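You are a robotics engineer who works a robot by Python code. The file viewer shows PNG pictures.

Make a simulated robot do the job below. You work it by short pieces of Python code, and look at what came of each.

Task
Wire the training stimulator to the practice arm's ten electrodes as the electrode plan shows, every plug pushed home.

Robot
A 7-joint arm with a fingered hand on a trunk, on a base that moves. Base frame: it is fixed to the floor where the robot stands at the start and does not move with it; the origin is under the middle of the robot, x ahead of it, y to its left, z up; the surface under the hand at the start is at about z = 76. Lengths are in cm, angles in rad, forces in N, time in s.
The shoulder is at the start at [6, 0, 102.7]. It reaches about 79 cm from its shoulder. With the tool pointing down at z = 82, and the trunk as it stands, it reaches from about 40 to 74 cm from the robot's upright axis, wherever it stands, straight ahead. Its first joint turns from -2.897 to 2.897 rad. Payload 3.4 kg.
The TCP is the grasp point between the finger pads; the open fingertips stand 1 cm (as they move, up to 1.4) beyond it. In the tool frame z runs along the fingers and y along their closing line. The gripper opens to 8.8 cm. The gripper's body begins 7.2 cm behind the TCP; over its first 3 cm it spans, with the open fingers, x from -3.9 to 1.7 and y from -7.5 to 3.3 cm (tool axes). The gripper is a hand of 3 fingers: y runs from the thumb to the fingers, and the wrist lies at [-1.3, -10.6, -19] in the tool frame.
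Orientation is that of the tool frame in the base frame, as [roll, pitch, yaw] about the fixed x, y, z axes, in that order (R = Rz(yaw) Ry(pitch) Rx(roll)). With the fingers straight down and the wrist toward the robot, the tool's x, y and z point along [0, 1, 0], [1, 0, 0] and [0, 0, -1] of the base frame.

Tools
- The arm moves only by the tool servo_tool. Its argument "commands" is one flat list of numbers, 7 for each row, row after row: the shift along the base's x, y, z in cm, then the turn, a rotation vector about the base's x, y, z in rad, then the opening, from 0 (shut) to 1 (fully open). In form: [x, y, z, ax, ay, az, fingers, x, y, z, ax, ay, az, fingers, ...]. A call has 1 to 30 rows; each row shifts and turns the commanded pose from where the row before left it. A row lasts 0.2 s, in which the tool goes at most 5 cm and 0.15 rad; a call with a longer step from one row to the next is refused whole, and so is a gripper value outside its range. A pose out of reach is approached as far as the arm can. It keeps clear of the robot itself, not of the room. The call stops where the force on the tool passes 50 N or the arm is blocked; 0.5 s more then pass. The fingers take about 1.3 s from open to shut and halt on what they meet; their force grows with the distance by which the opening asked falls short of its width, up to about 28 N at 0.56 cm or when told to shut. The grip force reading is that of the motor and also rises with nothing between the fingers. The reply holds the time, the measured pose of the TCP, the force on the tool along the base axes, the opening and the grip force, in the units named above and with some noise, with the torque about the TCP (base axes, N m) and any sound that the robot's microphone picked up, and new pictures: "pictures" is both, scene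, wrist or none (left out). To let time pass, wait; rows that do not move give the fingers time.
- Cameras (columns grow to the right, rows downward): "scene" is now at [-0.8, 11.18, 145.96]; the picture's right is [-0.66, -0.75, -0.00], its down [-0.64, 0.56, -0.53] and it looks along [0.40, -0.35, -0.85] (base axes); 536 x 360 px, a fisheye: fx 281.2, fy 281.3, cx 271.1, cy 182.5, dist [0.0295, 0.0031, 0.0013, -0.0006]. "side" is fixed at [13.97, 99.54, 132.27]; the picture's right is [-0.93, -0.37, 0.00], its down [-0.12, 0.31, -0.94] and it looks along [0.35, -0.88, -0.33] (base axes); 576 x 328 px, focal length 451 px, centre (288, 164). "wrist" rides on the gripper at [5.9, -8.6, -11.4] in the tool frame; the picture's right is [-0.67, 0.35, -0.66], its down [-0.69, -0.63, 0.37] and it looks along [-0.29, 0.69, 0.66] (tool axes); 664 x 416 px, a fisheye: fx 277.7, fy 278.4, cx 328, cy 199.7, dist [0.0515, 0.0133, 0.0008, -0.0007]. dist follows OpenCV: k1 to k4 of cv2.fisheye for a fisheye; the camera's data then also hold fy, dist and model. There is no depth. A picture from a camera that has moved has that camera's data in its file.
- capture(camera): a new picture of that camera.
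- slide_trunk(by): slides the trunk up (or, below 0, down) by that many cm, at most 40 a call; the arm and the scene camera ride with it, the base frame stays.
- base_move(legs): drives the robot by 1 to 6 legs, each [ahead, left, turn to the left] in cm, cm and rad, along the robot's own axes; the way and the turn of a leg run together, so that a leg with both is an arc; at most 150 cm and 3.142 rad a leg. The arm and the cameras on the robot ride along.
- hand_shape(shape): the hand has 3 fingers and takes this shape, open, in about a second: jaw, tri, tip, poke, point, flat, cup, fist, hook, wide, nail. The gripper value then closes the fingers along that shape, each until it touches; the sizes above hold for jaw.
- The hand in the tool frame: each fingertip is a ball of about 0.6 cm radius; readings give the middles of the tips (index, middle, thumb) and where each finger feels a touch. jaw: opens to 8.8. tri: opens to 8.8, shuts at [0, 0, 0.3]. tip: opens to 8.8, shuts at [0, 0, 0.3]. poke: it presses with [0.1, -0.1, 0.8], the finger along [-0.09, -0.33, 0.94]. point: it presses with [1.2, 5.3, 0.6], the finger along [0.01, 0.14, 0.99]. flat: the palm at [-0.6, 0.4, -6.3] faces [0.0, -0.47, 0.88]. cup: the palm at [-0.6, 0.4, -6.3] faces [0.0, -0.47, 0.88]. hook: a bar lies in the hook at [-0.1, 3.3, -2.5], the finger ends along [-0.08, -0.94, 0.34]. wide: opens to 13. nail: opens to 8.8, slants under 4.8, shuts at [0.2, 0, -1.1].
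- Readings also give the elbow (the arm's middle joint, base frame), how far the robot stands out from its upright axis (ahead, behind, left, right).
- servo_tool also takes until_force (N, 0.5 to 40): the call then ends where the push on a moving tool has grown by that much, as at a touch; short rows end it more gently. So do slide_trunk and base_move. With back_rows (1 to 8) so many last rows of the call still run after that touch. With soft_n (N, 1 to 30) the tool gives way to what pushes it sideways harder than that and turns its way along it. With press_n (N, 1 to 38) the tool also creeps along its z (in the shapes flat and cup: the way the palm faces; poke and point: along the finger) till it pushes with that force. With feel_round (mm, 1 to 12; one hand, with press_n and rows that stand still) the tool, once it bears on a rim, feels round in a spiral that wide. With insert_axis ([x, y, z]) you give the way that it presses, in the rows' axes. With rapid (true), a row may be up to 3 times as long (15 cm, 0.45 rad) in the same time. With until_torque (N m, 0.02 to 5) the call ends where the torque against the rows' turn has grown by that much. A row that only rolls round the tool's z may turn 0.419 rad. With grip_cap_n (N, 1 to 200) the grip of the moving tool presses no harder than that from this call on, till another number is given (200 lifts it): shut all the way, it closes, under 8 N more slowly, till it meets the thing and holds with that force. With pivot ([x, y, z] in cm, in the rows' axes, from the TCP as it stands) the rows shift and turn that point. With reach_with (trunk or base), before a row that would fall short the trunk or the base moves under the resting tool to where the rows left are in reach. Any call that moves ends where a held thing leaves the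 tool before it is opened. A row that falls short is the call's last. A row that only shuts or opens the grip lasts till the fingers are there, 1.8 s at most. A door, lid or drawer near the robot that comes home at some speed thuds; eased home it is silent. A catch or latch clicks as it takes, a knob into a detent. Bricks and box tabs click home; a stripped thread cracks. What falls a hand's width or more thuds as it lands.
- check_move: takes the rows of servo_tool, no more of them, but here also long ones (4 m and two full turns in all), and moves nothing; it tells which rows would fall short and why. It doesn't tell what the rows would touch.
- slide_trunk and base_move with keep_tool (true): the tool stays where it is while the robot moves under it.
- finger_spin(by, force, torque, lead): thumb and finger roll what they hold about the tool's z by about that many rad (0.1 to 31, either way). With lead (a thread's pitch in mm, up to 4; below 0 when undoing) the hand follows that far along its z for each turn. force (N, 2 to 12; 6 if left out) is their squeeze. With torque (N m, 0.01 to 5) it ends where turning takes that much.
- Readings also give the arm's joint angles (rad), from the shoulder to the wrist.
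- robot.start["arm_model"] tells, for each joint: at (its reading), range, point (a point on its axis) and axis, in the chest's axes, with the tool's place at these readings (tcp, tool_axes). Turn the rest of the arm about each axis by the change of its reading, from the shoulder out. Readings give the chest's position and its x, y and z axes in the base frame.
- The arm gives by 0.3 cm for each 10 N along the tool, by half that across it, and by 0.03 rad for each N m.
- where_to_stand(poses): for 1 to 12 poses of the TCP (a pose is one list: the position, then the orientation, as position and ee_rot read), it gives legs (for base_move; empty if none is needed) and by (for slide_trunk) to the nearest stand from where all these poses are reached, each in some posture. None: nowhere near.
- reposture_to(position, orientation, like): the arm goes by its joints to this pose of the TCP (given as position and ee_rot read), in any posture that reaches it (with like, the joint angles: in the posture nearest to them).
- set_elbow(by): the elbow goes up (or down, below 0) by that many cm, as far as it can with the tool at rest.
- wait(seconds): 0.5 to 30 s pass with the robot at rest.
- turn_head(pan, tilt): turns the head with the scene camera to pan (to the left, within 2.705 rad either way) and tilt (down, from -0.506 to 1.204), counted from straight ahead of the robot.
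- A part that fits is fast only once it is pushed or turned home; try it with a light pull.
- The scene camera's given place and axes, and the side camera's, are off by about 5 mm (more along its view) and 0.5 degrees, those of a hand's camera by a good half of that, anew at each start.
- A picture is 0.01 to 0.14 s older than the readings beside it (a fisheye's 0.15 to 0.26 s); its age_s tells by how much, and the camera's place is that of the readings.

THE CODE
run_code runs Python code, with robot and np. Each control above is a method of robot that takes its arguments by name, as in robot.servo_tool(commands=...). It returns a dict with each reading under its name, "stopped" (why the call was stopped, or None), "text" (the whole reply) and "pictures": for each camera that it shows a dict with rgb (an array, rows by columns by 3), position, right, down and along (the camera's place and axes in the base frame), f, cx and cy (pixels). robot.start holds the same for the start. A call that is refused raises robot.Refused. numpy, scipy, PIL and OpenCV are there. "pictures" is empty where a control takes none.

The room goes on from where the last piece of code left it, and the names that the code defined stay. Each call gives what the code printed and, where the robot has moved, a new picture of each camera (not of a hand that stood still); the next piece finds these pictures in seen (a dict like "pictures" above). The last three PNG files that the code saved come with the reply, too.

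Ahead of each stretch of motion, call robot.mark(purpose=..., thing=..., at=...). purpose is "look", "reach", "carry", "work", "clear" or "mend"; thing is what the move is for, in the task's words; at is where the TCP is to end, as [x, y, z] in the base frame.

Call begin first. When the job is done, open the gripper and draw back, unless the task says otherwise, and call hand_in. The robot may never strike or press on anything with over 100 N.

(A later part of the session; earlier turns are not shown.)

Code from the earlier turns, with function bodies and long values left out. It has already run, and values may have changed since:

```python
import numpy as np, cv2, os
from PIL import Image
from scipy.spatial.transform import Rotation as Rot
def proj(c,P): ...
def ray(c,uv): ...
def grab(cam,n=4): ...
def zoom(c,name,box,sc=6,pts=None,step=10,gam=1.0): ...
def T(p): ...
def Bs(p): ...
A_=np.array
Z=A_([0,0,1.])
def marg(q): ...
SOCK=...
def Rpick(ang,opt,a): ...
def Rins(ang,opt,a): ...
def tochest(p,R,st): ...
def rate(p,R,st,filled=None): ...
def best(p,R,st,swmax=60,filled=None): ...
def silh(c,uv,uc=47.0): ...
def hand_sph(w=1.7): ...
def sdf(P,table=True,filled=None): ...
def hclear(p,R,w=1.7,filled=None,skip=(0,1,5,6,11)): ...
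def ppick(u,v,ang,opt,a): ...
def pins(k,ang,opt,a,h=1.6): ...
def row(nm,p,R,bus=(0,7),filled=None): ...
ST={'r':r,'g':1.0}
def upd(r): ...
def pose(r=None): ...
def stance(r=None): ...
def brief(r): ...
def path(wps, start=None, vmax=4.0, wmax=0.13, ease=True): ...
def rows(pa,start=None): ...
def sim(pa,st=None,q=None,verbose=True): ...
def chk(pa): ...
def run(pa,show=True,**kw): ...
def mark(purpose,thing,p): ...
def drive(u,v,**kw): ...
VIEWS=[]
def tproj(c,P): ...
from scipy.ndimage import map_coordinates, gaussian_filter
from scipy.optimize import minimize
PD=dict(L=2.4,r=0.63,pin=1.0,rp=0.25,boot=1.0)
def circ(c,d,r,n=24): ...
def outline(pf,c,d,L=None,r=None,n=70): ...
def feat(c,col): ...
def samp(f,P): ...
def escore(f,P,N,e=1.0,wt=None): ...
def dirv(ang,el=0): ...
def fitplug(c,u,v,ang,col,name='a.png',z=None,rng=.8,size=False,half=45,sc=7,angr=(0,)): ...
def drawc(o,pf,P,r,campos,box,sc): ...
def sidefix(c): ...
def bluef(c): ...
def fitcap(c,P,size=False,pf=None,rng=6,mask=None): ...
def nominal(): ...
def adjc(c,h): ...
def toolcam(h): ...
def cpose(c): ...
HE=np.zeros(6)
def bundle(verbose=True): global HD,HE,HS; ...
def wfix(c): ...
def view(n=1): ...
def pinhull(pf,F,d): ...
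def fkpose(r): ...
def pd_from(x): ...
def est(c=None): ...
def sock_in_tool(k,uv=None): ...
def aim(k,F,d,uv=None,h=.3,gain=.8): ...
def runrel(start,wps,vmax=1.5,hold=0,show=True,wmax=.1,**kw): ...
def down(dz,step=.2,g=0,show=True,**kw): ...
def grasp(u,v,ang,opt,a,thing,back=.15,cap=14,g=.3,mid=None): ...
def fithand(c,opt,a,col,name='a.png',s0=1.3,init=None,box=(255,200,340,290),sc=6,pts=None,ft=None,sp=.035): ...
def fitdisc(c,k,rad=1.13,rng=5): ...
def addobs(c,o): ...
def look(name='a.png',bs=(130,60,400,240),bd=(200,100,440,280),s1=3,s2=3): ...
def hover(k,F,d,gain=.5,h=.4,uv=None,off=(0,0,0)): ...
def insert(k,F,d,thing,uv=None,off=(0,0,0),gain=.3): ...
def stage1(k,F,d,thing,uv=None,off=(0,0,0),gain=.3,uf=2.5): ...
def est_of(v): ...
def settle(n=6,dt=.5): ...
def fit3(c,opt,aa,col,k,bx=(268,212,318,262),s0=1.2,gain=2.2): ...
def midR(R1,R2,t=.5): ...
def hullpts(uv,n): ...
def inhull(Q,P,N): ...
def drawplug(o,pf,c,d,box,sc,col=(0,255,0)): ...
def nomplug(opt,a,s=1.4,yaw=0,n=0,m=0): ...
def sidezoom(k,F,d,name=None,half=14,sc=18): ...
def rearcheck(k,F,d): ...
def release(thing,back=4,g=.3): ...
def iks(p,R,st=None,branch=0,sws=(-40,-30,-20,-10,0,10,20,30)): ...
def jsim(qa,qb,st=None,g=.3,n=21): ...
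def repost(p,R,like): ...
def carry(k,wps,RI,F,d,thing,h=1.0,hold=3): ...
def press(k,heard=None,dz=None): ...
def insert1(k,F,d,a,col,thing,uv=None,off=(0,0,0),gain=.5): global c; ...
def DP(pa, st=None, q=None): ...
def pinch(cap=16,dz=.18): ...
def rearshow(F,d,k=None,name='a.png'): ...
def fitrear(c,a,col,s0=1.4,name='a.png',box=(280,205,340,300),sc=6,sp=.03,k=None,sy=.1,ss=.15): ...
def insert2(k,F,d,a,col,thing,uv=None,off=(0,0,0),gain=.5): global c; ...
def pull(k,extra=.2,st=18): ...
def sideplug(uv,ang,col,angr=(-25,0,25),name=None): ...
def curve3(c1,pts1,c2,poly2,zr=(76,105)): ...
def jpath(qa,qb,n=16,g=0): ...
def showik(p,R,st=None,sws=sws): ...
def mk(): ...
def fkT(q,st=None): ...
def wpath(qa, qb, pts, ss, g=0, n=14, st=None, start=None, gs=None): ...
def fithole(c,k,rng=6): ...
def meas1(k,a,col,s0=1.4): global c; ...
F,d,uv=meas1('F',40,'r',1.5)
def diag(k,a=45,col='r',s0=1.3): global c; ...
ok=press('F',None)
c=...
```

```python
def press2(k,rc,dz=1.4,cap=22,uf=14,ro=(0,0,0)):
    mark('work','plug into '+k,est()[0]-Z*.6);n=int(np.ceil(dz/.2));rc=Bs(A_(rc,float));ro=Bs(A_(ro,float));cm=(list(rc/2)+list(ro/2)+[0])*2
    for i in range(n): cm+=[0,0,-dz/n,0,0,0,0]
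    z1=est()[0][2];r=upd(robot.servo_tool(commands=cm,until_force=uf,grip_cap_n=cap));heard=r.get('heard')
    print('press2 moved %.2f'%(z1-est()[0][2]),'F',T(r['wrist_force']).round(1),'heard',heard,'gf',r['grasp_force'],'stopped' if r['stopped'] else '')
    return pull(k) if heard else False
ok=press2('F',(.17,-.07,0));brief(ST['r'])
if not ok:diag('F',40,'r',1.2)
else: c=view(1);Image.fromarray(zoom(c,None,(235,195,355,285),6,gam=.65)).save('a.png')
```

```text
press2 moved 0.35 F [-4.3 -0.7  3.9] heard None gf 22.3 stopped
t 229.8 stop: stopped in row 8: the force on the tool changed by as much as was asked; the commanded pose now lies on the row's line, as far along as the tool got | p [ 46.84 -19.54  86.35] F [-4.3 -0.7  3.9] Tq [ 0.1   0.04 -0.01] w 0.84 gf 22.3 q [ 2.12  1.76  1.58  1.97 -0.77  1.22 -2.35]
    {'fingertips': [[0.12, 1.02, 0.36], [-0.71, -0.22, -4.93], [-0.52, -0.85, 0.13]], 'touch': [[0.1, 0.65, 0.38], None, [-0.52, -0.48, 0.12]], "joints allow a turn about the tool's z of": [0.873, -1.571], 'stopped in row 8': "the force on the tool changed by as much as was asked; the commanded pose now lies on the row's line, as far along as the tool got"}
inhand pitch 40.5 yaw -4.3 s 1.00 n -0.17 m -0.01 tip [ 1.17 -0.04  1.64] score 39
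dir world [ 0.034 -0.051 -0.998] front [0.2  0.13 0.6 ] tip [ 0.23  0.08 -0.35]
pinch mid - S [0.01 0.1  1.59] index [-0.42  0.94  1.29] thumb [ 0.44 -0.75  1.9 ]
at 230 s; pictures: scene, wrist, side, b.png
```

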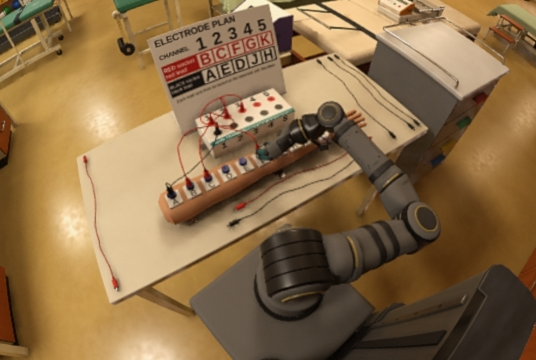

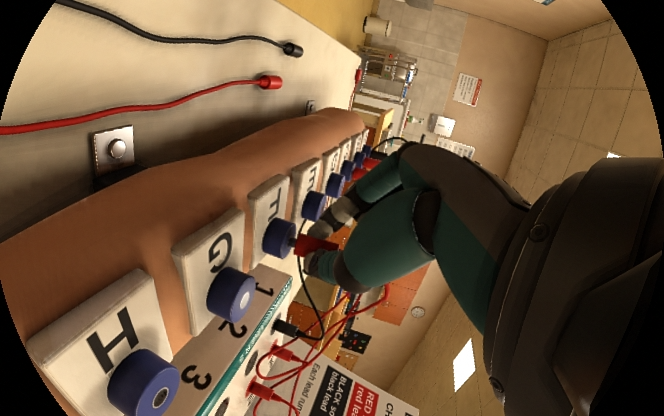

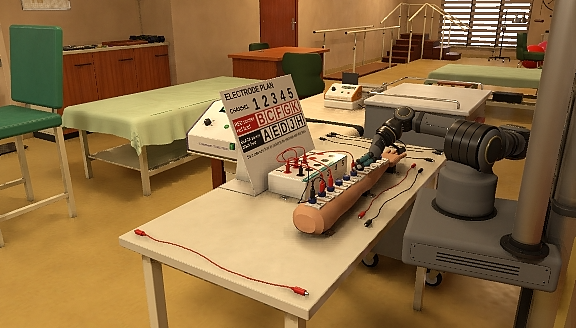

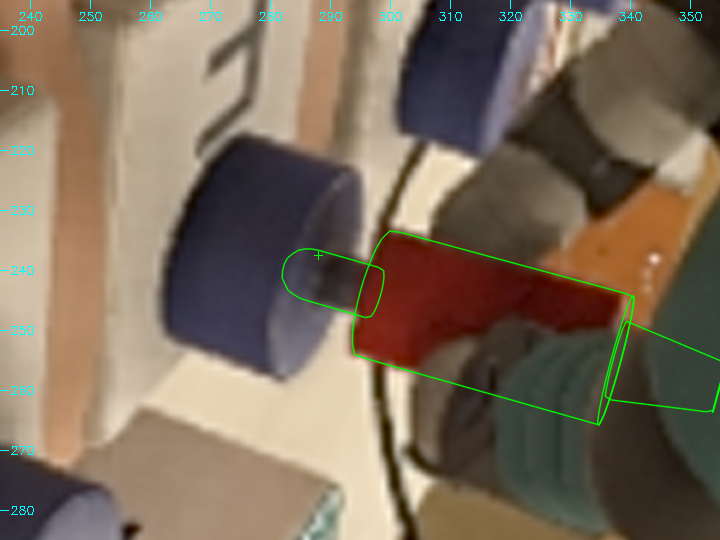

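```python
mark('mend','red plug in electrode F',est()[0]+Z*.3)
sh=Bs(A_([-.1,0,.3]))
r=upd(robot.servo_tool(commands=list(sh)+[0,0,0,0]+[0,0,0,0,0,0,0]*4,grip_cap_n=5));brief(r);settle()
F2,d2,S=diag('F',40,'r',1.1)
```

```text
t 231.1 stop: None | p [ 46.73 -19.4   86.54] F [-1.8 -0.6 -2.1] Tq [ 0.    0.   -0.02] w 0.87 gf 4.5 q [ 2.12  1.75  1.58  1.98 -0.77  1.22 -2.35]
    {'mean force': [-2.47, -0.44, -1.35], 'fingertips': [[0.12, 1.02, 0.36], [-0.71, -0.22, -4.93], [-0.45, -1.02, 0.16]], 'touch': [[0.17, 0.73, 0.39], None, [-0.27, -0.61, 0.24]], "joints allow a turn about the tool's z of": [0.873, -1.571]}
settled after 2 [0.12 1.02 0.36] [-0.45 -1.02  0.16]
inhand pitch 40.9 yaw 2.2 s 1.16 n -0.15 m 0.00 tip [1.33 0.11 1.75] score 43
dir world [ 0.003  0.055 -0.998] front [0.12 0.2  0.54] tip [ 0.12  0.25 -0.41]
pinch mid - S [-0.01  0.05  1.69] index [-0.46  0.98  1.42] thumb [ 0.44 -0.88  1.96]
at 232 s; pictures: scene, wrist, side, b.png
```

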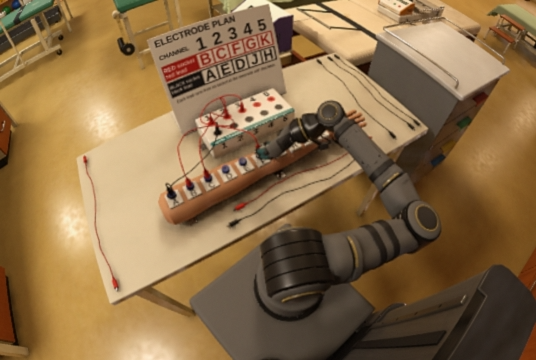

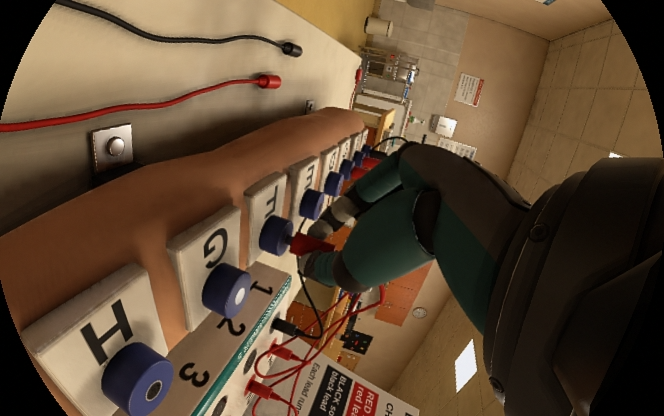

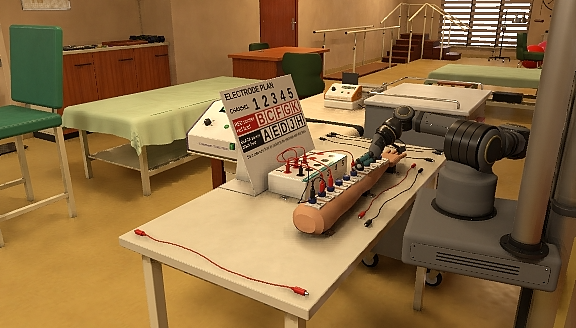

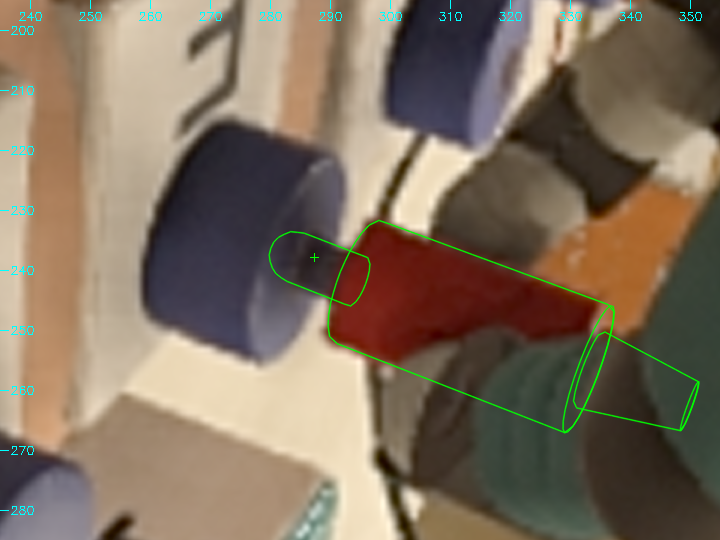

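```python
p,R=est(VIEWS[-1]);G=A_([0.05,0,.3]);Pc=p+R@F2+Z*1.45;sh=Pc-(p+R@G);print(sh.round(2))
mark('mend','red plug in electrode F',p+sh)
r=upd(robot.servo_tool(commands=[0,0,0,0,0,0,.28]+list(Bs(sh))+[0,0,0,.28]+[0,0,0,0,0,0,.28]*2));ST['g']=.28;brief(r)
c=view(2);Image.fromarray(zoom(c,None,(235,195,355,285),6,gam=.65)).save('a.png')
```

```text
[0.23 0.18 0.49]
t 234.1 stop: None | p [ 47.02 -19.2   87.  ] F [0.5 0.2 0.1] Tq [-0.02 -0.01 -0.03] w 2.45 gf 0.1 q [ 2.11  1.74  1.59  1.98 -0.76  1.21 -2.34]
    {'mean force': [0.06, -0.31, -0.02], 'fingertips': [[-0.01, 1.79, 0.31], [-0.7, -0.32, -4.06], [-0.04, -1.89, 0.21]], "joints allow a turn about the tool's z of": [0.873, -1.571]}
at 234 s; pictures: scene, wrist, side, a.png
```

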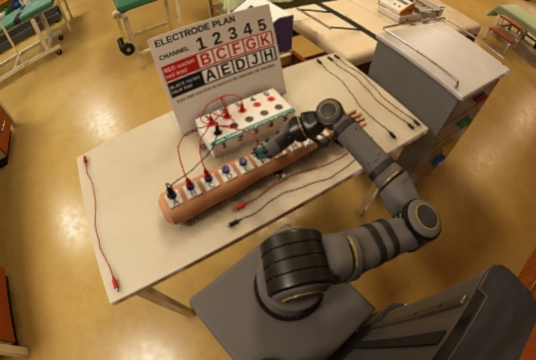

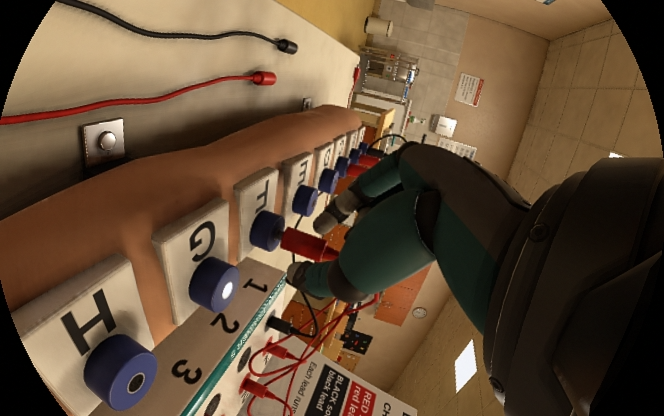

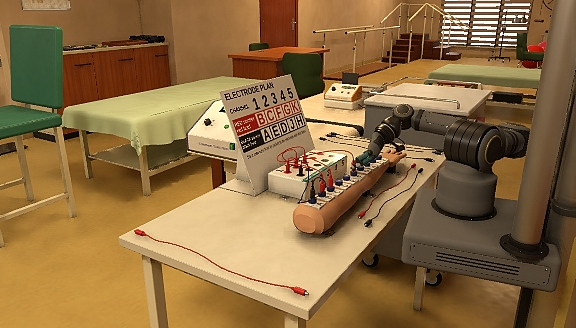

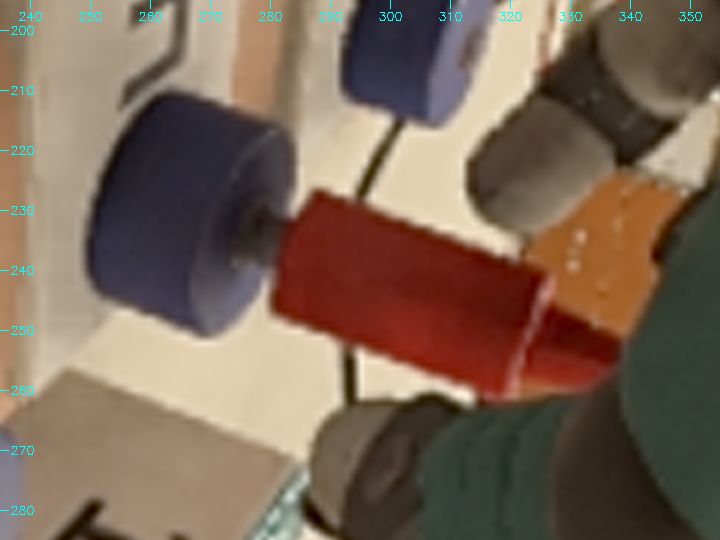

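```python
mark('work','red plug into electrode F',est()[0]-Z*.6)
r=upd(robot.servo_tool(commands=[0,0,0,0,0,0,0.],grip_cap_n=22));ST['g']=0;brief(r)
F2,d2,S=diag('F',40,'r',1.45)
```

```text
t 235.8 stop: None | p [ 47.03 -19.19  87.  ] F [ 0.3  0.2 -0.1] Tq [-0.03 -0.01 -0.02] w 0.64 gf 10.1 q [ 2.11  1.74  1.59  1.98 -0.76  1.21 -2.34]
    {'mean force': [0.52, 0.1, 0.2], 'fingertips': [[0.12, 0.71, 0.3], [-0.72, -0.34, -4.67], [-0.07, -0.99, 0.17]], 'touch': [[0.22, 0.57, 0.18], None, [0.06, -0.66, 0.08]], "joints allow a turn about the tool's z of": [0.873, -1.571]}
inhand pitch 41.5 yaw -5.2 s 1.57 n 0.31 m 0.11 tip [ 2.12 -0.23  1.67] score 54
dir world [ 0.057 -0.064 -0.996] front [-0.02  0.03  0.56] tip [ 0.04 -0.03 -0.39]
pinch mid - S [0.23 0.1  2.14] index [-0.07  0.9   2.04] thumb [ 0.53 -0.69  2.25]
at 236 s; pictures: scene, wrist, side, b.png
```

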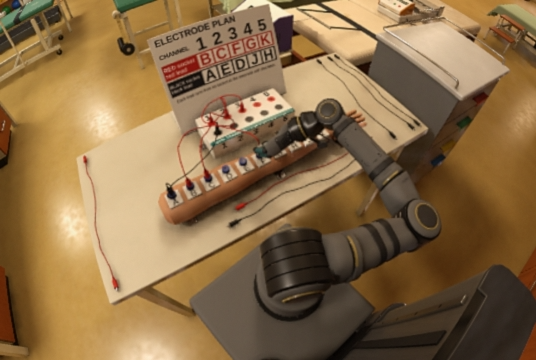

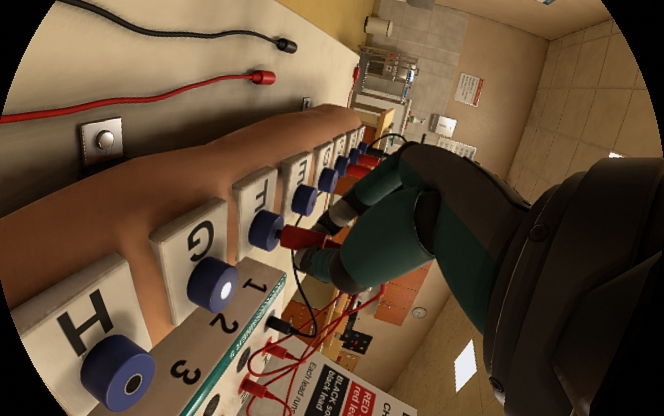

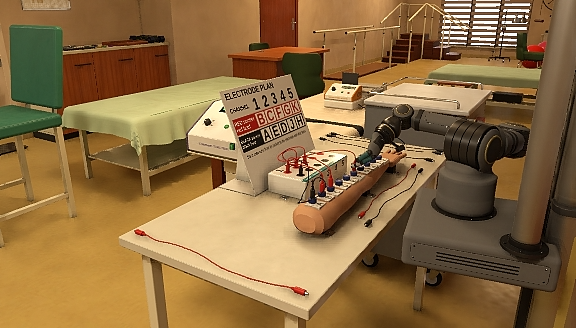

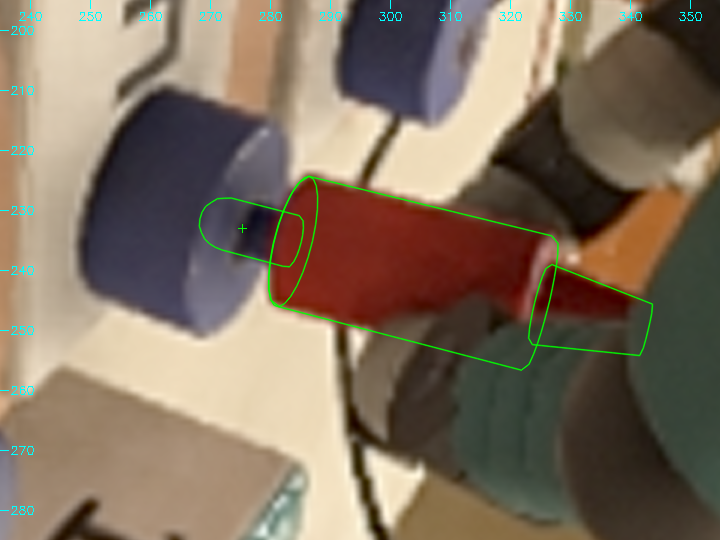

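```python
def ntouch(a,opt=1,n=1):
    r=ST['r'];ft=A_(r['fingertips']);nv=A_([opt*np.sin(np.radians(a)),0,-np.cos(np.radians(a))]);o=[]
    for i in (0,2):
        t=r.get('touch',[None]*3)[i];o.append(None if t is None else round(float((A_(t)-ft[i])@nv),2))
    print('touch offsets',o,'tip distance %.2f'%np.linalg.norm(ft[0]-ft[2]))
sh=A_([-.3,-.14,0]);mark('mend','red plug in electrode F',est()[0]+sh)
r=upd(robot.servo_tool(commands=[0,0,0,0,0,0,.25]+list(Bs(sh))+[0,0,0,.25]+[0,0,0,0,0,0,.25]+[0,0,0,0,0,0,0.],grip_cap_n=22));ST['g']=0;brief(r);ntouch(40)
F2,d2,S=diag('F',40,'r',1.45)
```

```text
t 238.7 stop: None | p [ 47.   -19.38  87.01] F [2.3 0.  1.1] Tq [-0.01 -0.01  0.03] w 0.75 gf 22.2 q [ 2.11  1.74  1.59  1.98 -0.76  1.22 -2.34]
    {'mean force': [0.5, 0.05, 0.14], 'fingertips': [[0.07, 0.8, 0.31], [-0.71, -0.32, -4.35], [-0.07, -0.99, 0.17]], 'touch': [[0.15, 0.49, 0.3], None, [0.13, -0.7, 0.05]], "joints allow a turn about the tool's z of": [0.873, -1.571]}
touch offsets [0.06, 0.22] tip distance 1.80
inhand pitch 41.7 yaw -4.7 s 1.60 n 0.06 m 0.05 tip [ 1.94 -0.22  1.89] score 52
dir world [ 0.057 -0.054 -0.997] front [ 0.12 -0.03  0.52] tip [ 0.17 -0.08 -0.43]
pinch mid - S [0.11 0.   2.12] index [-0.19  0.85  2.03] thumb [ 0.41 -0.85  2.21]
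at 239 s; pictures: scene, wrist, side, b.png
```

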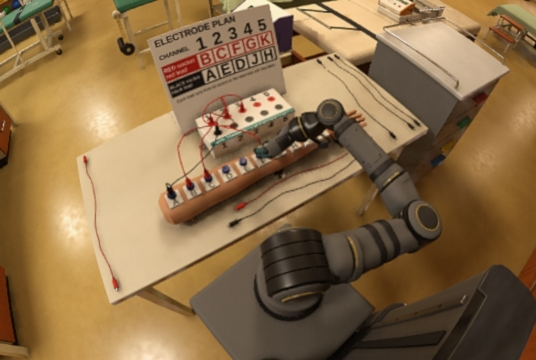

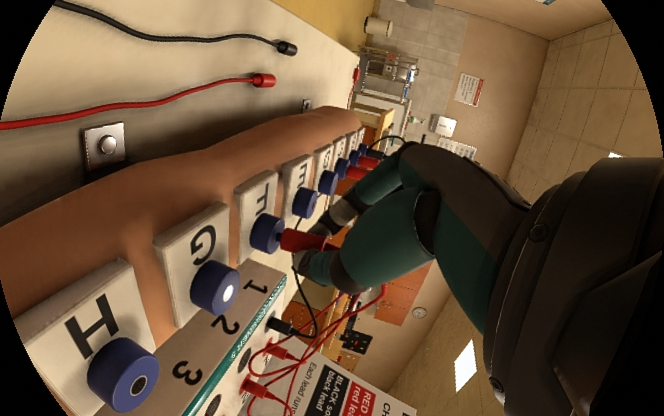

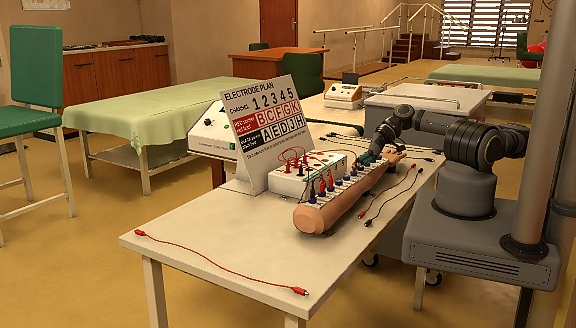

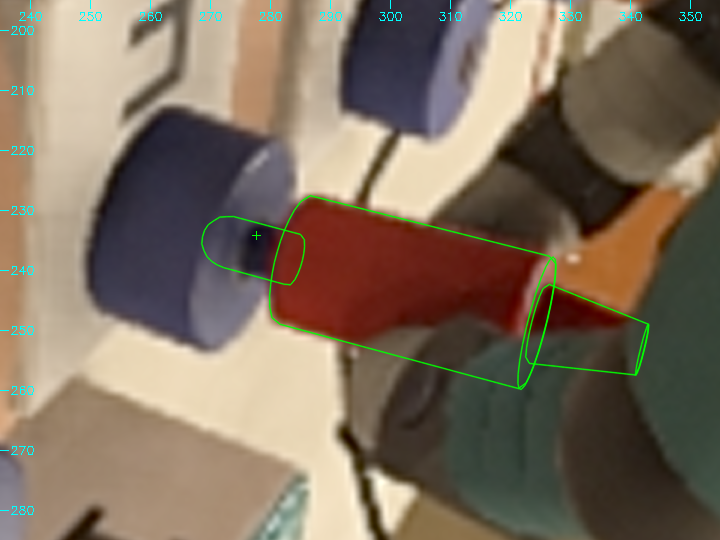

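```python
def press2(k,rc,h,dz=1.8,cap=22,uf=19,ro=(0,0,0),step=.45,ff=.06):
    mark('work','plug into '+k,est()[0]-Z*.6);n=int(np.ceil(dz/step));rc=Bs(A_(rc,float));ro=Bs(A_(ro,float));cm=(list(rc/2)+list(ro/2)+[0])*2
    for i in range(n): cm+=list(Bs((dirv(h)*ff-Z)*dz/n))+[0,0,0,0]
    z1=est()[0][2];r=upd(robot.servo_tool(commands=cm,until_force=uf,grip_cap_n=cap));heard=r.get('heard')
    print('press2 moved %.2f'%(z1-est()[0][2]),'F',T(r['wrist_force']).round(1),'heard',heard,'gf',r['grasp_force'],'stopped' if r['stopped'] else '')
    return pull(k) if heard else False
ok=press2('F',(.10,-.13,0),20);brief(ST['r'])
if not ok:diag('F',40,'r',1.3)
else: c=view(1);Image.fromarray(zoom(c,None,(235,195,355,285),6,gam=.65)).save('a.png')
```

```text
press2 moved 1.01 F [2.9 3.7 5.3] heard None gf 22.2 stopped
t 241.0 stop: stopped in row 6: the force on the tool changed by as much as was asked; the commanded pose now lies on the row's line, as far along as the tool got | p [ 47.15 -19.19  85.96] F [2.9 3.7 5.3] Tq [ 0.06  0.03 -0.02] w 0.56 gf 22.2 q [ 2.1   1.76  1.57  1.97 -0.77  1.2  -2.36]
    {'fingertips': [[0.07, 0.8, 0.31], [-0.71, -0.19, -4.98], [-0.68, -0.7, -0.02]], 'touch': [[0.06, 0.53, 0.24], None, [-0.41, -0.4, -0.13]], "joints allow a turn about the tool's z of": [0.873, -1.571], 'stopped in row 6': "the force on the tool changed by as much as was asked; the commanded pose now lies on the row's line, as far along as the tool got"}
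inhand pitch 40.8 yaw -10.6 s 0.98 n 0.33 m 0.09 tip [ 1.36 -0.18  1.15] score 36
dir world [ 0.081 -0.153 -0.985] front [0.09 0.18 0.47] tip [ 0.17  0.03 -0.46]
pinch mid - S [0.36 0.32 1.46] index [0.   0.99 1.08] thumb [ 0.73 -0.35  1.85]
at 241 s; pictures: scene, wrist, side, b.png
```

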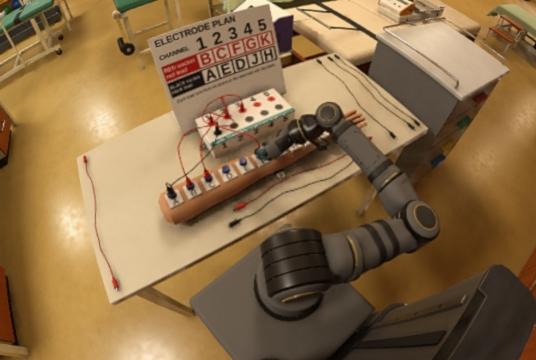

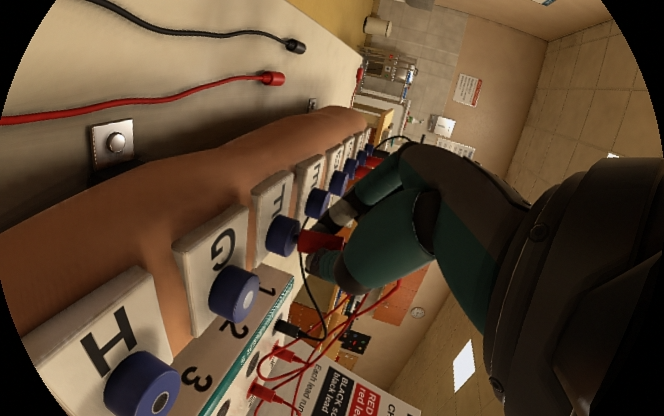

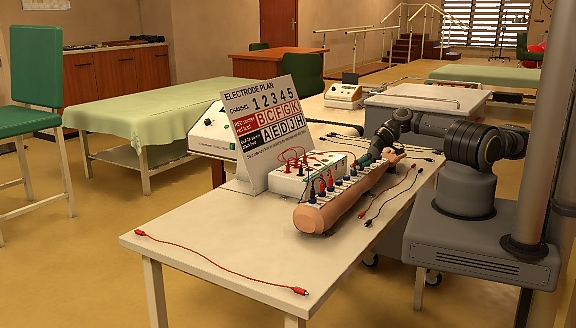

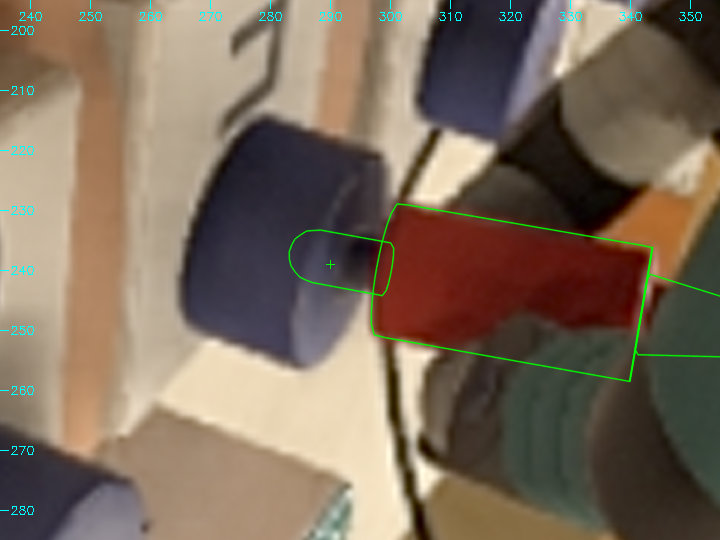

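```python
p,R=est(VIEWS[-1]);St=SOCK['F']+A_([-.05,-.05,.05]);R2=Rot.from_rotvec(dirv(20)*np.radians(10)).as_matrix()@Rins(20,1,45)
G=A_([0,-.05,.27]);p2=St+Z*3.5-R2@G;print(p2-p,hclear(p2-Z*1,R2))
pa=path([(p+Z*.3,R,.28),(p2,R2,.28)],start=(p,R),vmax=.8,wmax=.08,ease=False);pa+=pa[-1:]*3
t=robot.check_move(commands=rows(pa,(p,R)).ravel().tolist())['text'].split('\n')[0];print(t)
mark('mend','red plug in electrode F',p2)
r=upd(robot.servo_tool(commands=[0,0,0,0,0,0,.28]));ST['g']=.28
r=runrel((p,R),[(p2,R2,.28)],vmax=.8,wmax=.08,hold=3)
c=view(3);Image.fromarray(zoom(c,None,(215,185,355,285),6,gam=.65,pts=tproj(c,[SOCK['F'],SOCK['F']+Z*.55,SOCK['F']+Z*2.95]))).save('a.png')
```

```text
[-0.328 -0.273  2.428] (np.float64(2.5), 0)
every row is in reach
t 245.0 stop: None | p [ 46.72 -19.75  88.29] F [-0.  -0.5  0.7] Tq [0.03 0.04 0.05] w 2.8 gf 0.0 q [ 2.03  1.7   1.61  1.85 -0.63  1.33 -2.25]
    {'mean force': [-0.47, 0.17, -0.23], 'fingertips': [[0.1, 1.89, 0.27], [-0.76, -0.24, -4.05], [-0.09, -1.88, 0.24]], "joints allow a turn about the tool's z of": [1.396, -1.571]}
at 245 s; pictures: scene, wrist, side, a.png
```

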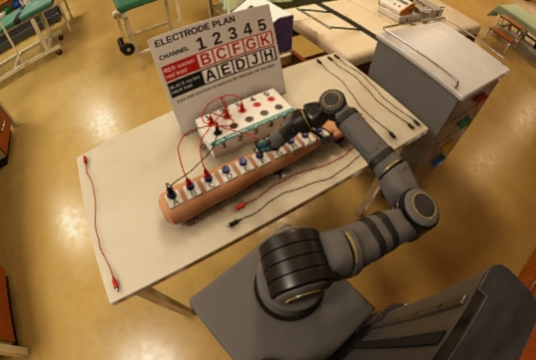

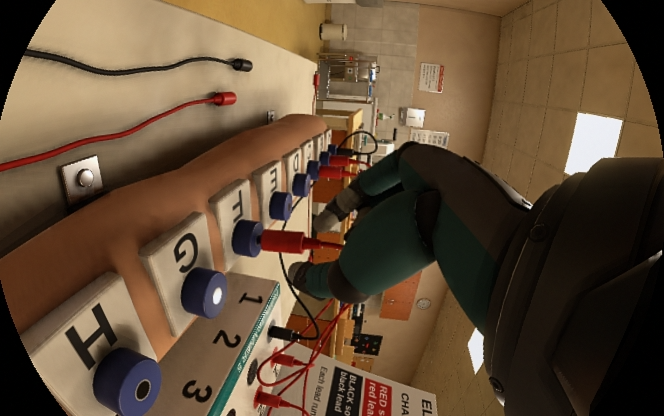

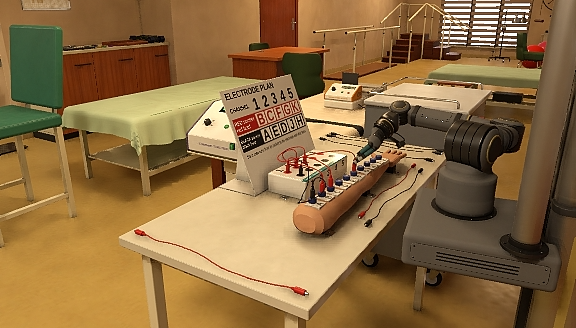

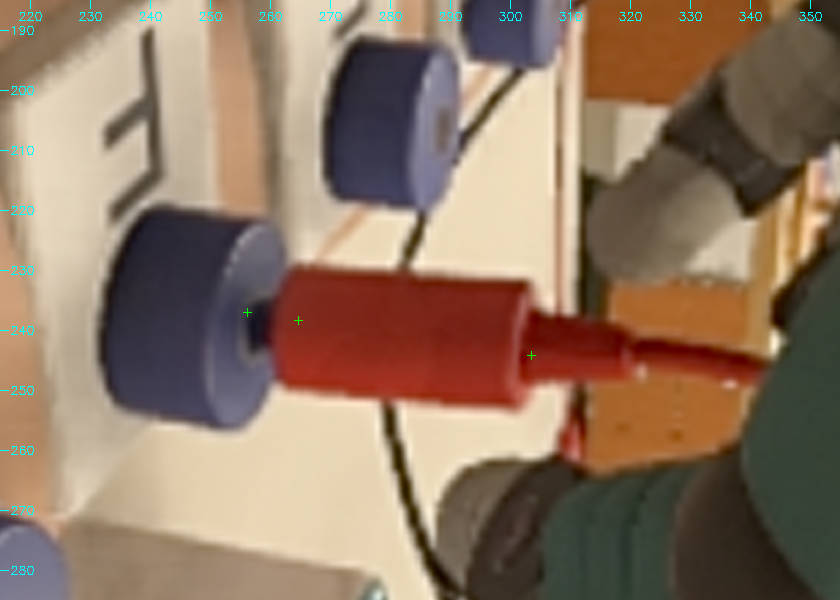

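```python
tc=toolcam(HE);print('pinch px',proj(tc,A_([-.04,-.02,.42])).round(1),'tips px',proj(tc,A_(ST['r']['fingertips'])[[0,2]]).round(1))
S,p,R=sock_in_tool('F',A_([256.5,239.3]))
for Gc in (A_([-.04,-.02,.42]),A_([-.13,-.1,.39])):print((p+R@Gc-S).round(2))
print('h,y',dirv(20).round(2),dirv(110).round(2),'view',(R@ray(tc,A_([311,247]))).round(2))
```

```text
pinch px [[309.3 247.3]] tips px [[321.5 221.8]
 [298.3 273.2]]
sock px pred [256.1 237. ] seen [256.5 239.3] shift [ 0.12 -0.06  0.04]
[-0.14 -0.21  3.31]
[-0.06 -0.28  3.38]
h,y [0.94 0.34 0.  ] [-0.34  0.94  0.  ] view [ 0.53  0.83 -0.18]
at 245 s; pictures: none, as the robot has not moved
```

```python
mark('work','red plug into electrode F',est()[0]-Z*.6)
r=upd(robot.servo_tool(commands=[0,0,0,0,0,0,0.]+[0,0,0,0,0,0,0.]*2,grip_cap_n=16));ST['g']=0;brief(r);ntouch(45)
c=view(3);Image.fromarray(zoom(c,None,(215,185,355,285),6,gam=.65,pts=tproj(c,[SOCK['F'],SOCK['F']+Z*.55,SOCK['F']+Z*2.95]))).save('a.png')
```

```text
t 247.5 stop: None | p [ 46.51 -19.83  88.31] F [-1.7 -0.   2. ] Tq [0.04 0.03 0.01] w 0.42 gf 5.4 q [ 2.03  1.7   1.61  1.85 -0.63  1.33 -2.25]
    {'mean force': [-0.63, 0.09, 0.64], 'fingertips': [[0.22, 0.27, 0.28], [-0.84, -0.26, -4.49], [0.0, -0.46, 0.09]], 'touch': [[0.19, 0.23, 0.59], None, None], "joints allow a turn about the tool's z of": [1.396, -1.571]}
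touch offsets [-0.24, None] tip distance 0.79
at 248 s; pictures: scene, wrist, side, a.png
```

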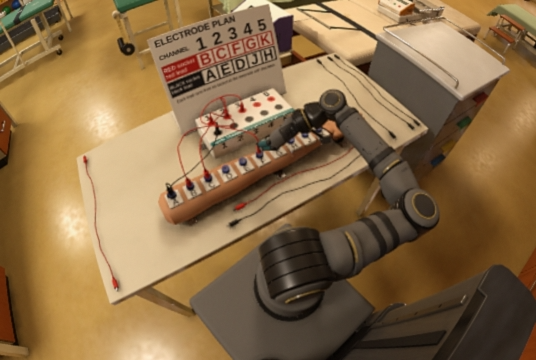

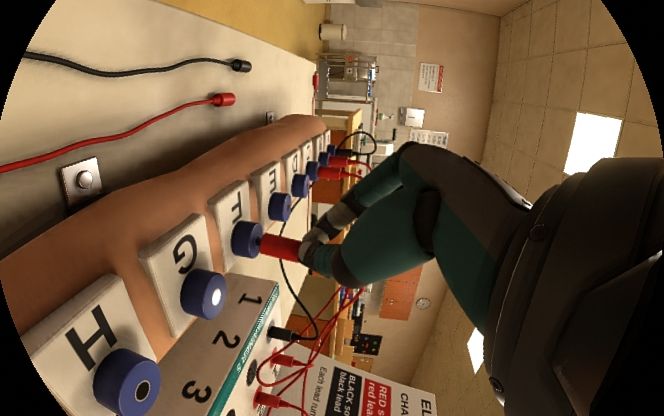

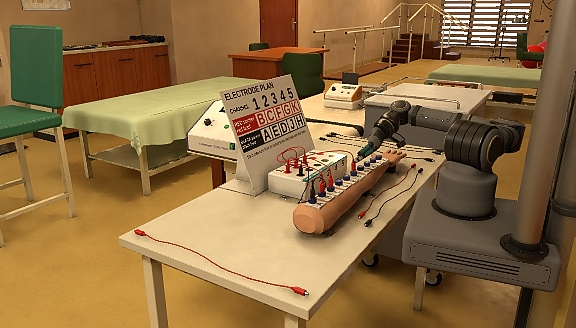

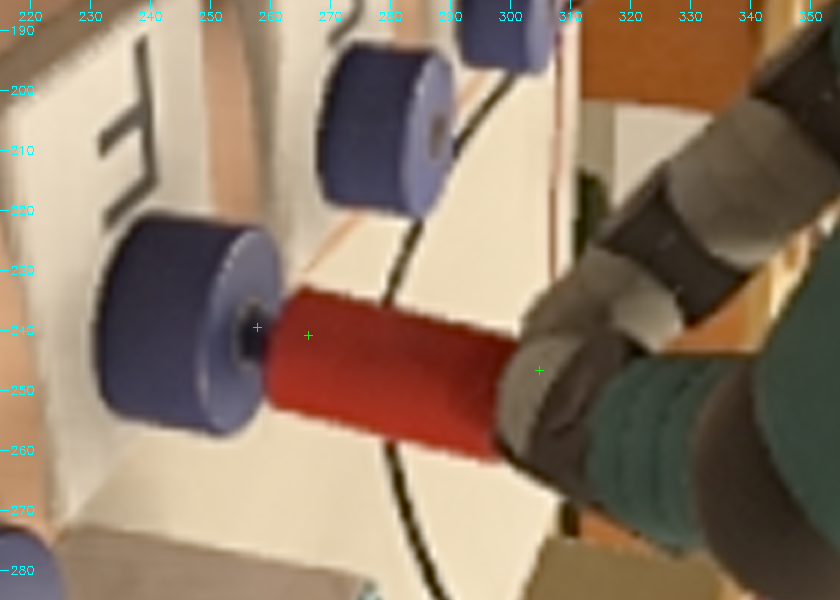

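```python
D=adjc(grab('side',6),HD);uv=tproj(D,SOCK['F'])[0];bx=(int(uv[0]-14),int(uv[1]-24),int(uv[0]+16),int(uv[1]+6))
p,R=est(VIEWS[-1]);ft=A_(ST['r']['fingertips'])
pts=[SOCK['F'],SOCK['F']+Z*2.85,p+R@ft[0],p+R@ft[2]]
o1=zoom(D,None,bx,20,pts=tproj(D,pts),step=5,gam=.75)
Cs=adjc(grab('scene',6),HS);uv=tproj(Cs,SOCK['F'])[0];bx=(int(uv[0]-14),int(uv[1]-24),int(uv[0]+16),int(uv[1]+6))
o2=zoom(Cs,None,bx,20,pts=tproj(Cs,pts),step=5,gam=.75)
Image.fromarray(np.hstack([o1,o2])).save('a.png')
print([(x-SOCK['F']).round(2) for x in pts[2:]]);print(ST['r']['text'][:700])
```

```text
[array([-0.56, -0.13,  3.35]), array([-0.27, -0.84,  3.51])]
t: 247.5
position: [42.29, -27.72, 88.31]
ee_rot: [2.898, 0.767, -3.138]
wrist_force: [-1.7, 0.3, 2.0]
mean force: [-0.63, 0.09, 0.64]
torque: [0.04, 0.02, 0.01]
grip_width: 0.42
grasp_force: 5.4
shape: tip
fingertips: [[0.22, 0.27, 0.28], [-0.84, -0.26, -4.49], [0.0, -0.46, 0.09]]
touch: [[0.19, 0.23, 0.59], -, -]
joint angles: [2.033, 1.705, 1.609, 1.852, -0.628, 1.328, -2.248]
elbow: [2.63, -32.98, 98.9]
joints allow a turn about the tool's z of: [1.396, -1.571]
trunk travel left (down, up): [-49.5, 9.5]
robot x, y, heading: [5.09, -8.72, -0.003]
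stands out: [38.5, 27.1, 26.4, 39.6]
chest position: [5.28, -8.65, 102.21]
chest axes: [[1.0, -0.0057, 0.0011], [0.0057, 1.0, 0.0002], [-0.0011,
at 248 s; pictures: a.png
```

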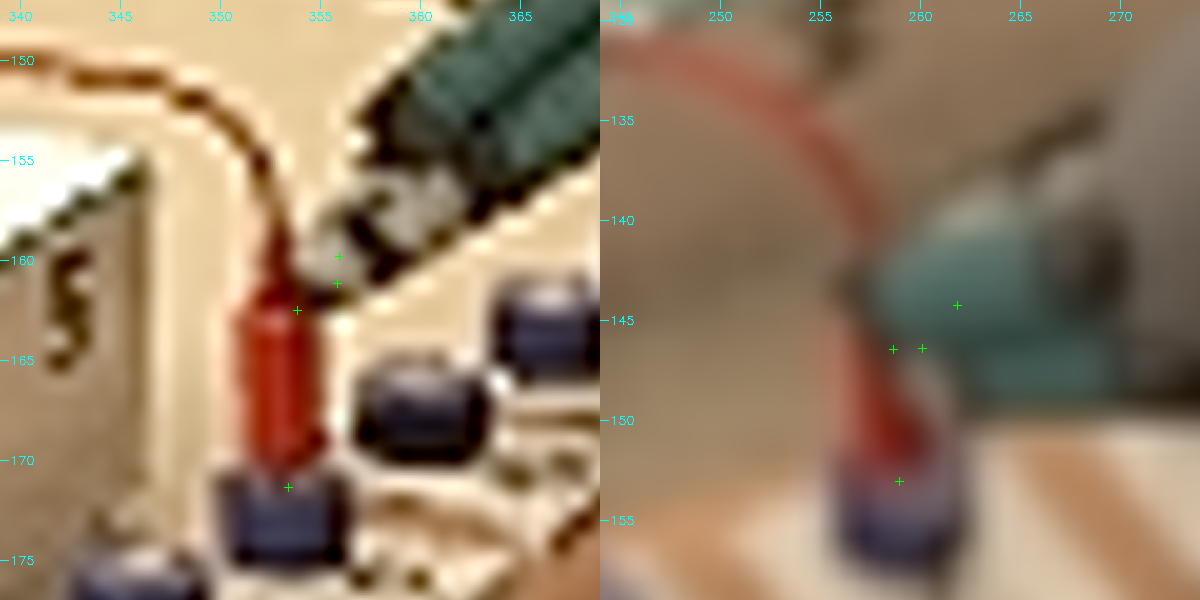

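```python
sh=A_([.55,.45,.08]);mark('mend','red plug in electrode F',est()[0]+sh)
r=upd(robot.servo_tool(commands=[0,0,0,0,0,0,.22]+(list(Bs(sh/2))+[0,0,0,.22])*2+[0,0,0,0,0,0,.22]*2));ST['g']=.22;brief(r)
def tri3(k,name='a.png',h=2.85):
    global c
    c=view(2);p,R=est(VIEWS[-1]);ft=A_(ST['r']['fingertips']);pts=[SOCK[k],SOCK[k]+Z*h,p+R@ft[0],p+R@ft[2]]
    D=adjc(grab('side',6),HD);uv=tproj(D,SOCK[k])[0];bx=(int(uv[0]-14),int(uv[1]-24),int(uv[0]+16),int(uv[1]+6))
    o1=zoom(D,None,bx,20,pts=tproj(D,pts),step=5,gam=.75)
    o2=zoom(c,None,(225,190,355,290),6,gam=.65,pts=list(tproj(c,pts[:2]))+[A_([309.3,247.3])])
    Image.fromarray(np.hstack([o1,o2])).save(name);print('tips - socket',[(x-SOCK[k]).round(2) for x in pts[2:]],'mid',((pts[2]+pts[3])/2-SOCK[k]).round(2))
tri3('F')
```

```text
t 249.6 stop: None | p [ 47.36 -19.41  88.36] F [-0.8  0.5 -0.5] Tq [-0.01 -0.02 -0.02] w 2.13 gf 0.1 q [ 2.01  1.7   1.61  1.84 -0.63  1.31 -2.24]
    {'mean force': [-0.06, 0.01, -0.06], 'fingertips': [[0.0, 1.6, 0.33], [-0.76, -0.3, -3.96], [0.02, -1.71, 0.2]], "joints allow a turn about the tool's z of": [1.396, -1.571]}
tips - socket [array([-0.03,  1.57,  3.68]), array([ 1.  , -1.54,  3.19])] mid [0.49 0.02 3.44]
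at 250 s; pictures: scene, wrist, side, a.png
```

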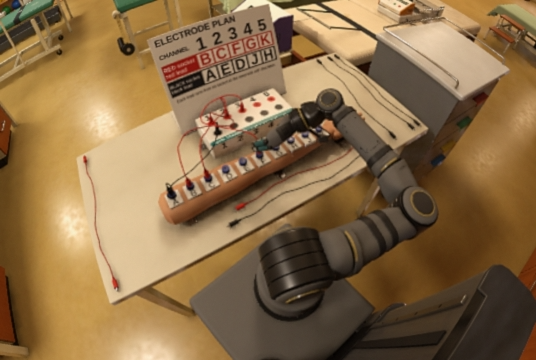

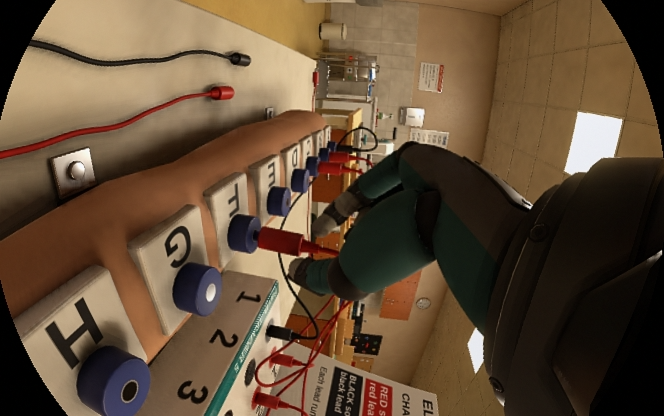

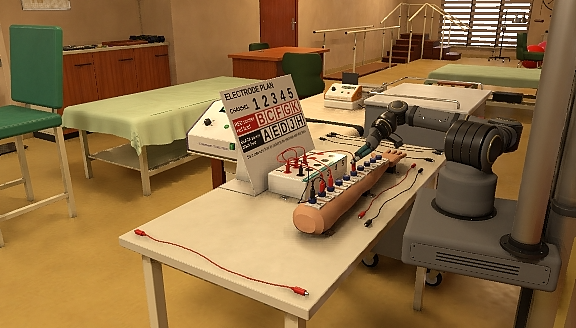

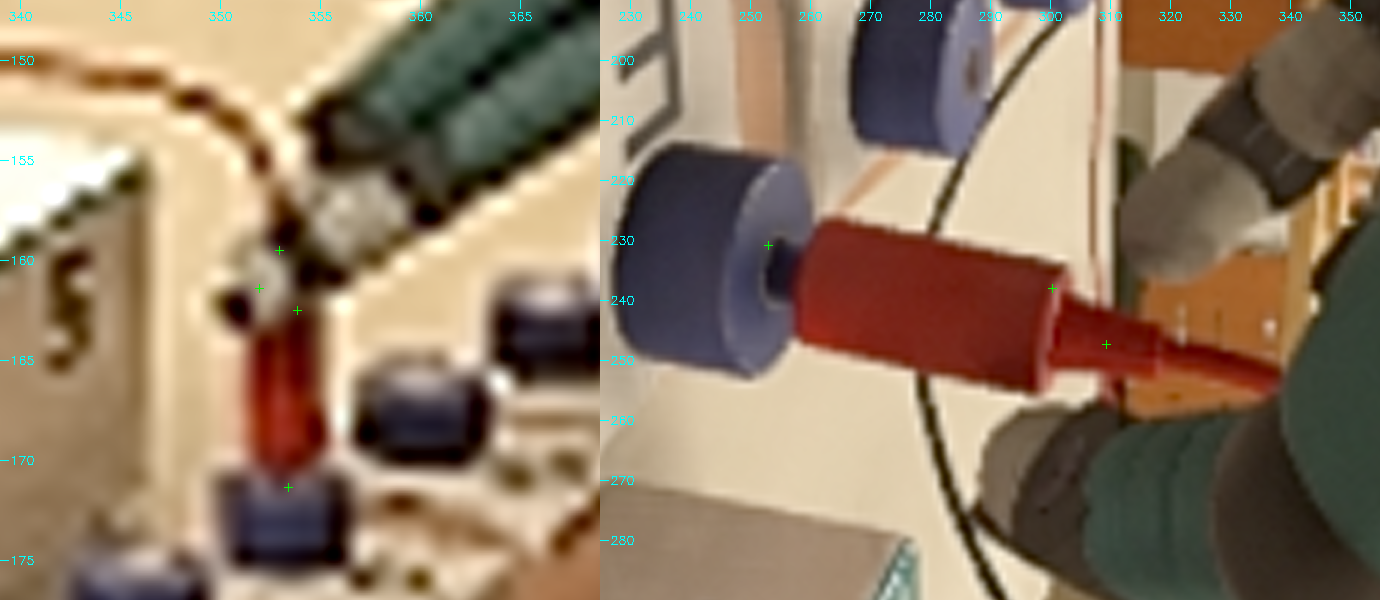

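```python
mark('work','red plug into electrode F',est()[0]-Z*.6)
r=upd(robot.servo_tool(commands=[0,0,0,0,0,0,0.]+[0,0,0,0,0,0,0.]*2,grip_cap_n=14));ST['g']=0;brief(r);ntouch(45);tri3('F')
```

```text
t 251.9 stop: None | p [ 47.39 -19.39  88.4 ] F [1.1 1.6 2.6] Tq [ 0.   -0.01  0.  ] w 0.36 gf 9.1 q [ 2.01  1.7   1.61  1.84 -0.63  1.31 -2.24]
    {'mean force': [0.84, 0.57, 1.43], 'fingertips': [[0.12, 0.18, 0.18], [-0.67, -0.3, -4.09], [-0.1, -0.55, 0.14]], 'touch': [[0.42, -0.03, 0.09], None, None], "joints allow a turn about the tool's z of": [1.396, -1.571]}
touch offsets [0.28, None] tip distance 0.76
tips - socket [array([0.31, 0.22, 3.5 ]), array([ 0.69, -0.44,  3.56])] mid [ 0.5  -0.11  3.53]
at 252 s; pictures: scene, wrist, side, a.png
```

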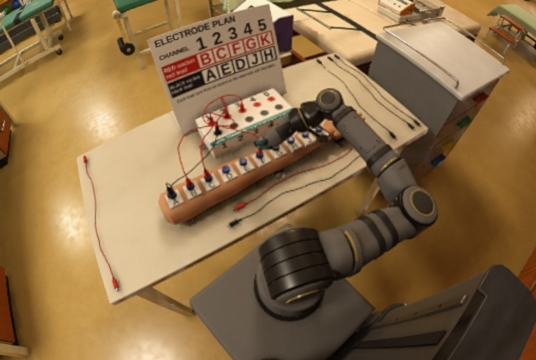

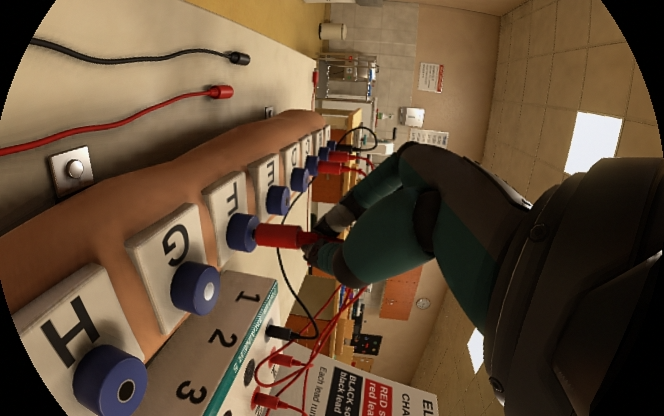

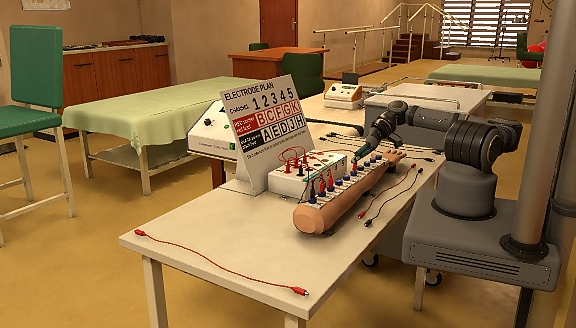

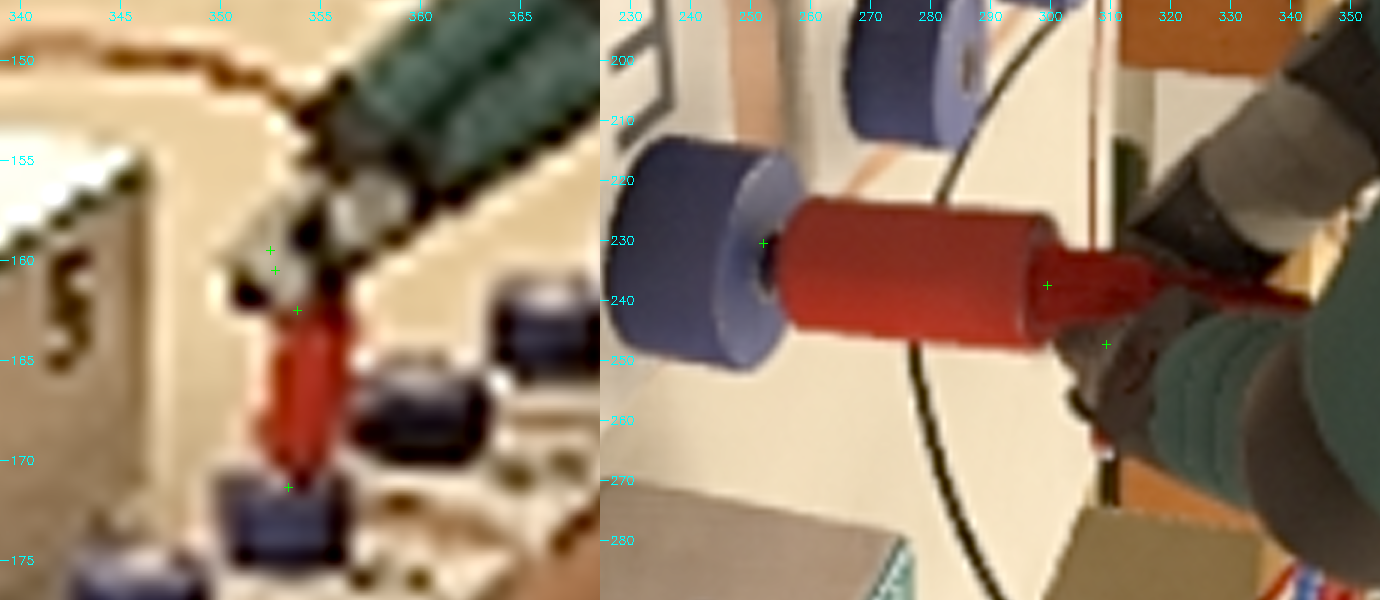

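```python
mark('work','red plug into electrode F',est()[0]-Z*.7)
r=upd(robot.servo_tool(commands=[0,0,-.15,0,0,0,0]*4,until_force=3));brief(r);ntouch(45);tri3('F')
```

```text
t 253.1 stop: stopped in row 3: the force on the tool changed by as much as was asked; the commanded pose now lies on the row's line, as far along as the tool got | p [ 47.4  -19.37  88.39] F [1.2 2.9 2.4] Tq [ 0.   -0.02 -0.03] w 0.15 gf 13.7 q [ 2.01  1.7   1.61  1.84 -0.63  1.31 -2.24]
    {'fingertips': [[0.21, 0.0, 0.17], [-0.75, -0.15, -4.92], [-0.17, -0.25, 0.05]], "joints allow a turn about the tool's z of": [1.396, -1.571], 'stopped in row 3': "the force on the tool changed by as much as was asked; the commanded pose now lies on the row's line, as far along as the tool got"}
touch offsets [None, None] tip distance 0.47
tips - socket [array([0.3 , 0.05, 3.42]), array([ 0.58, -0.18,  3.72])] mid [ 0.44 -0.06  3.57]
at 253 s; pictures: scene, wrist, side, a.png
```

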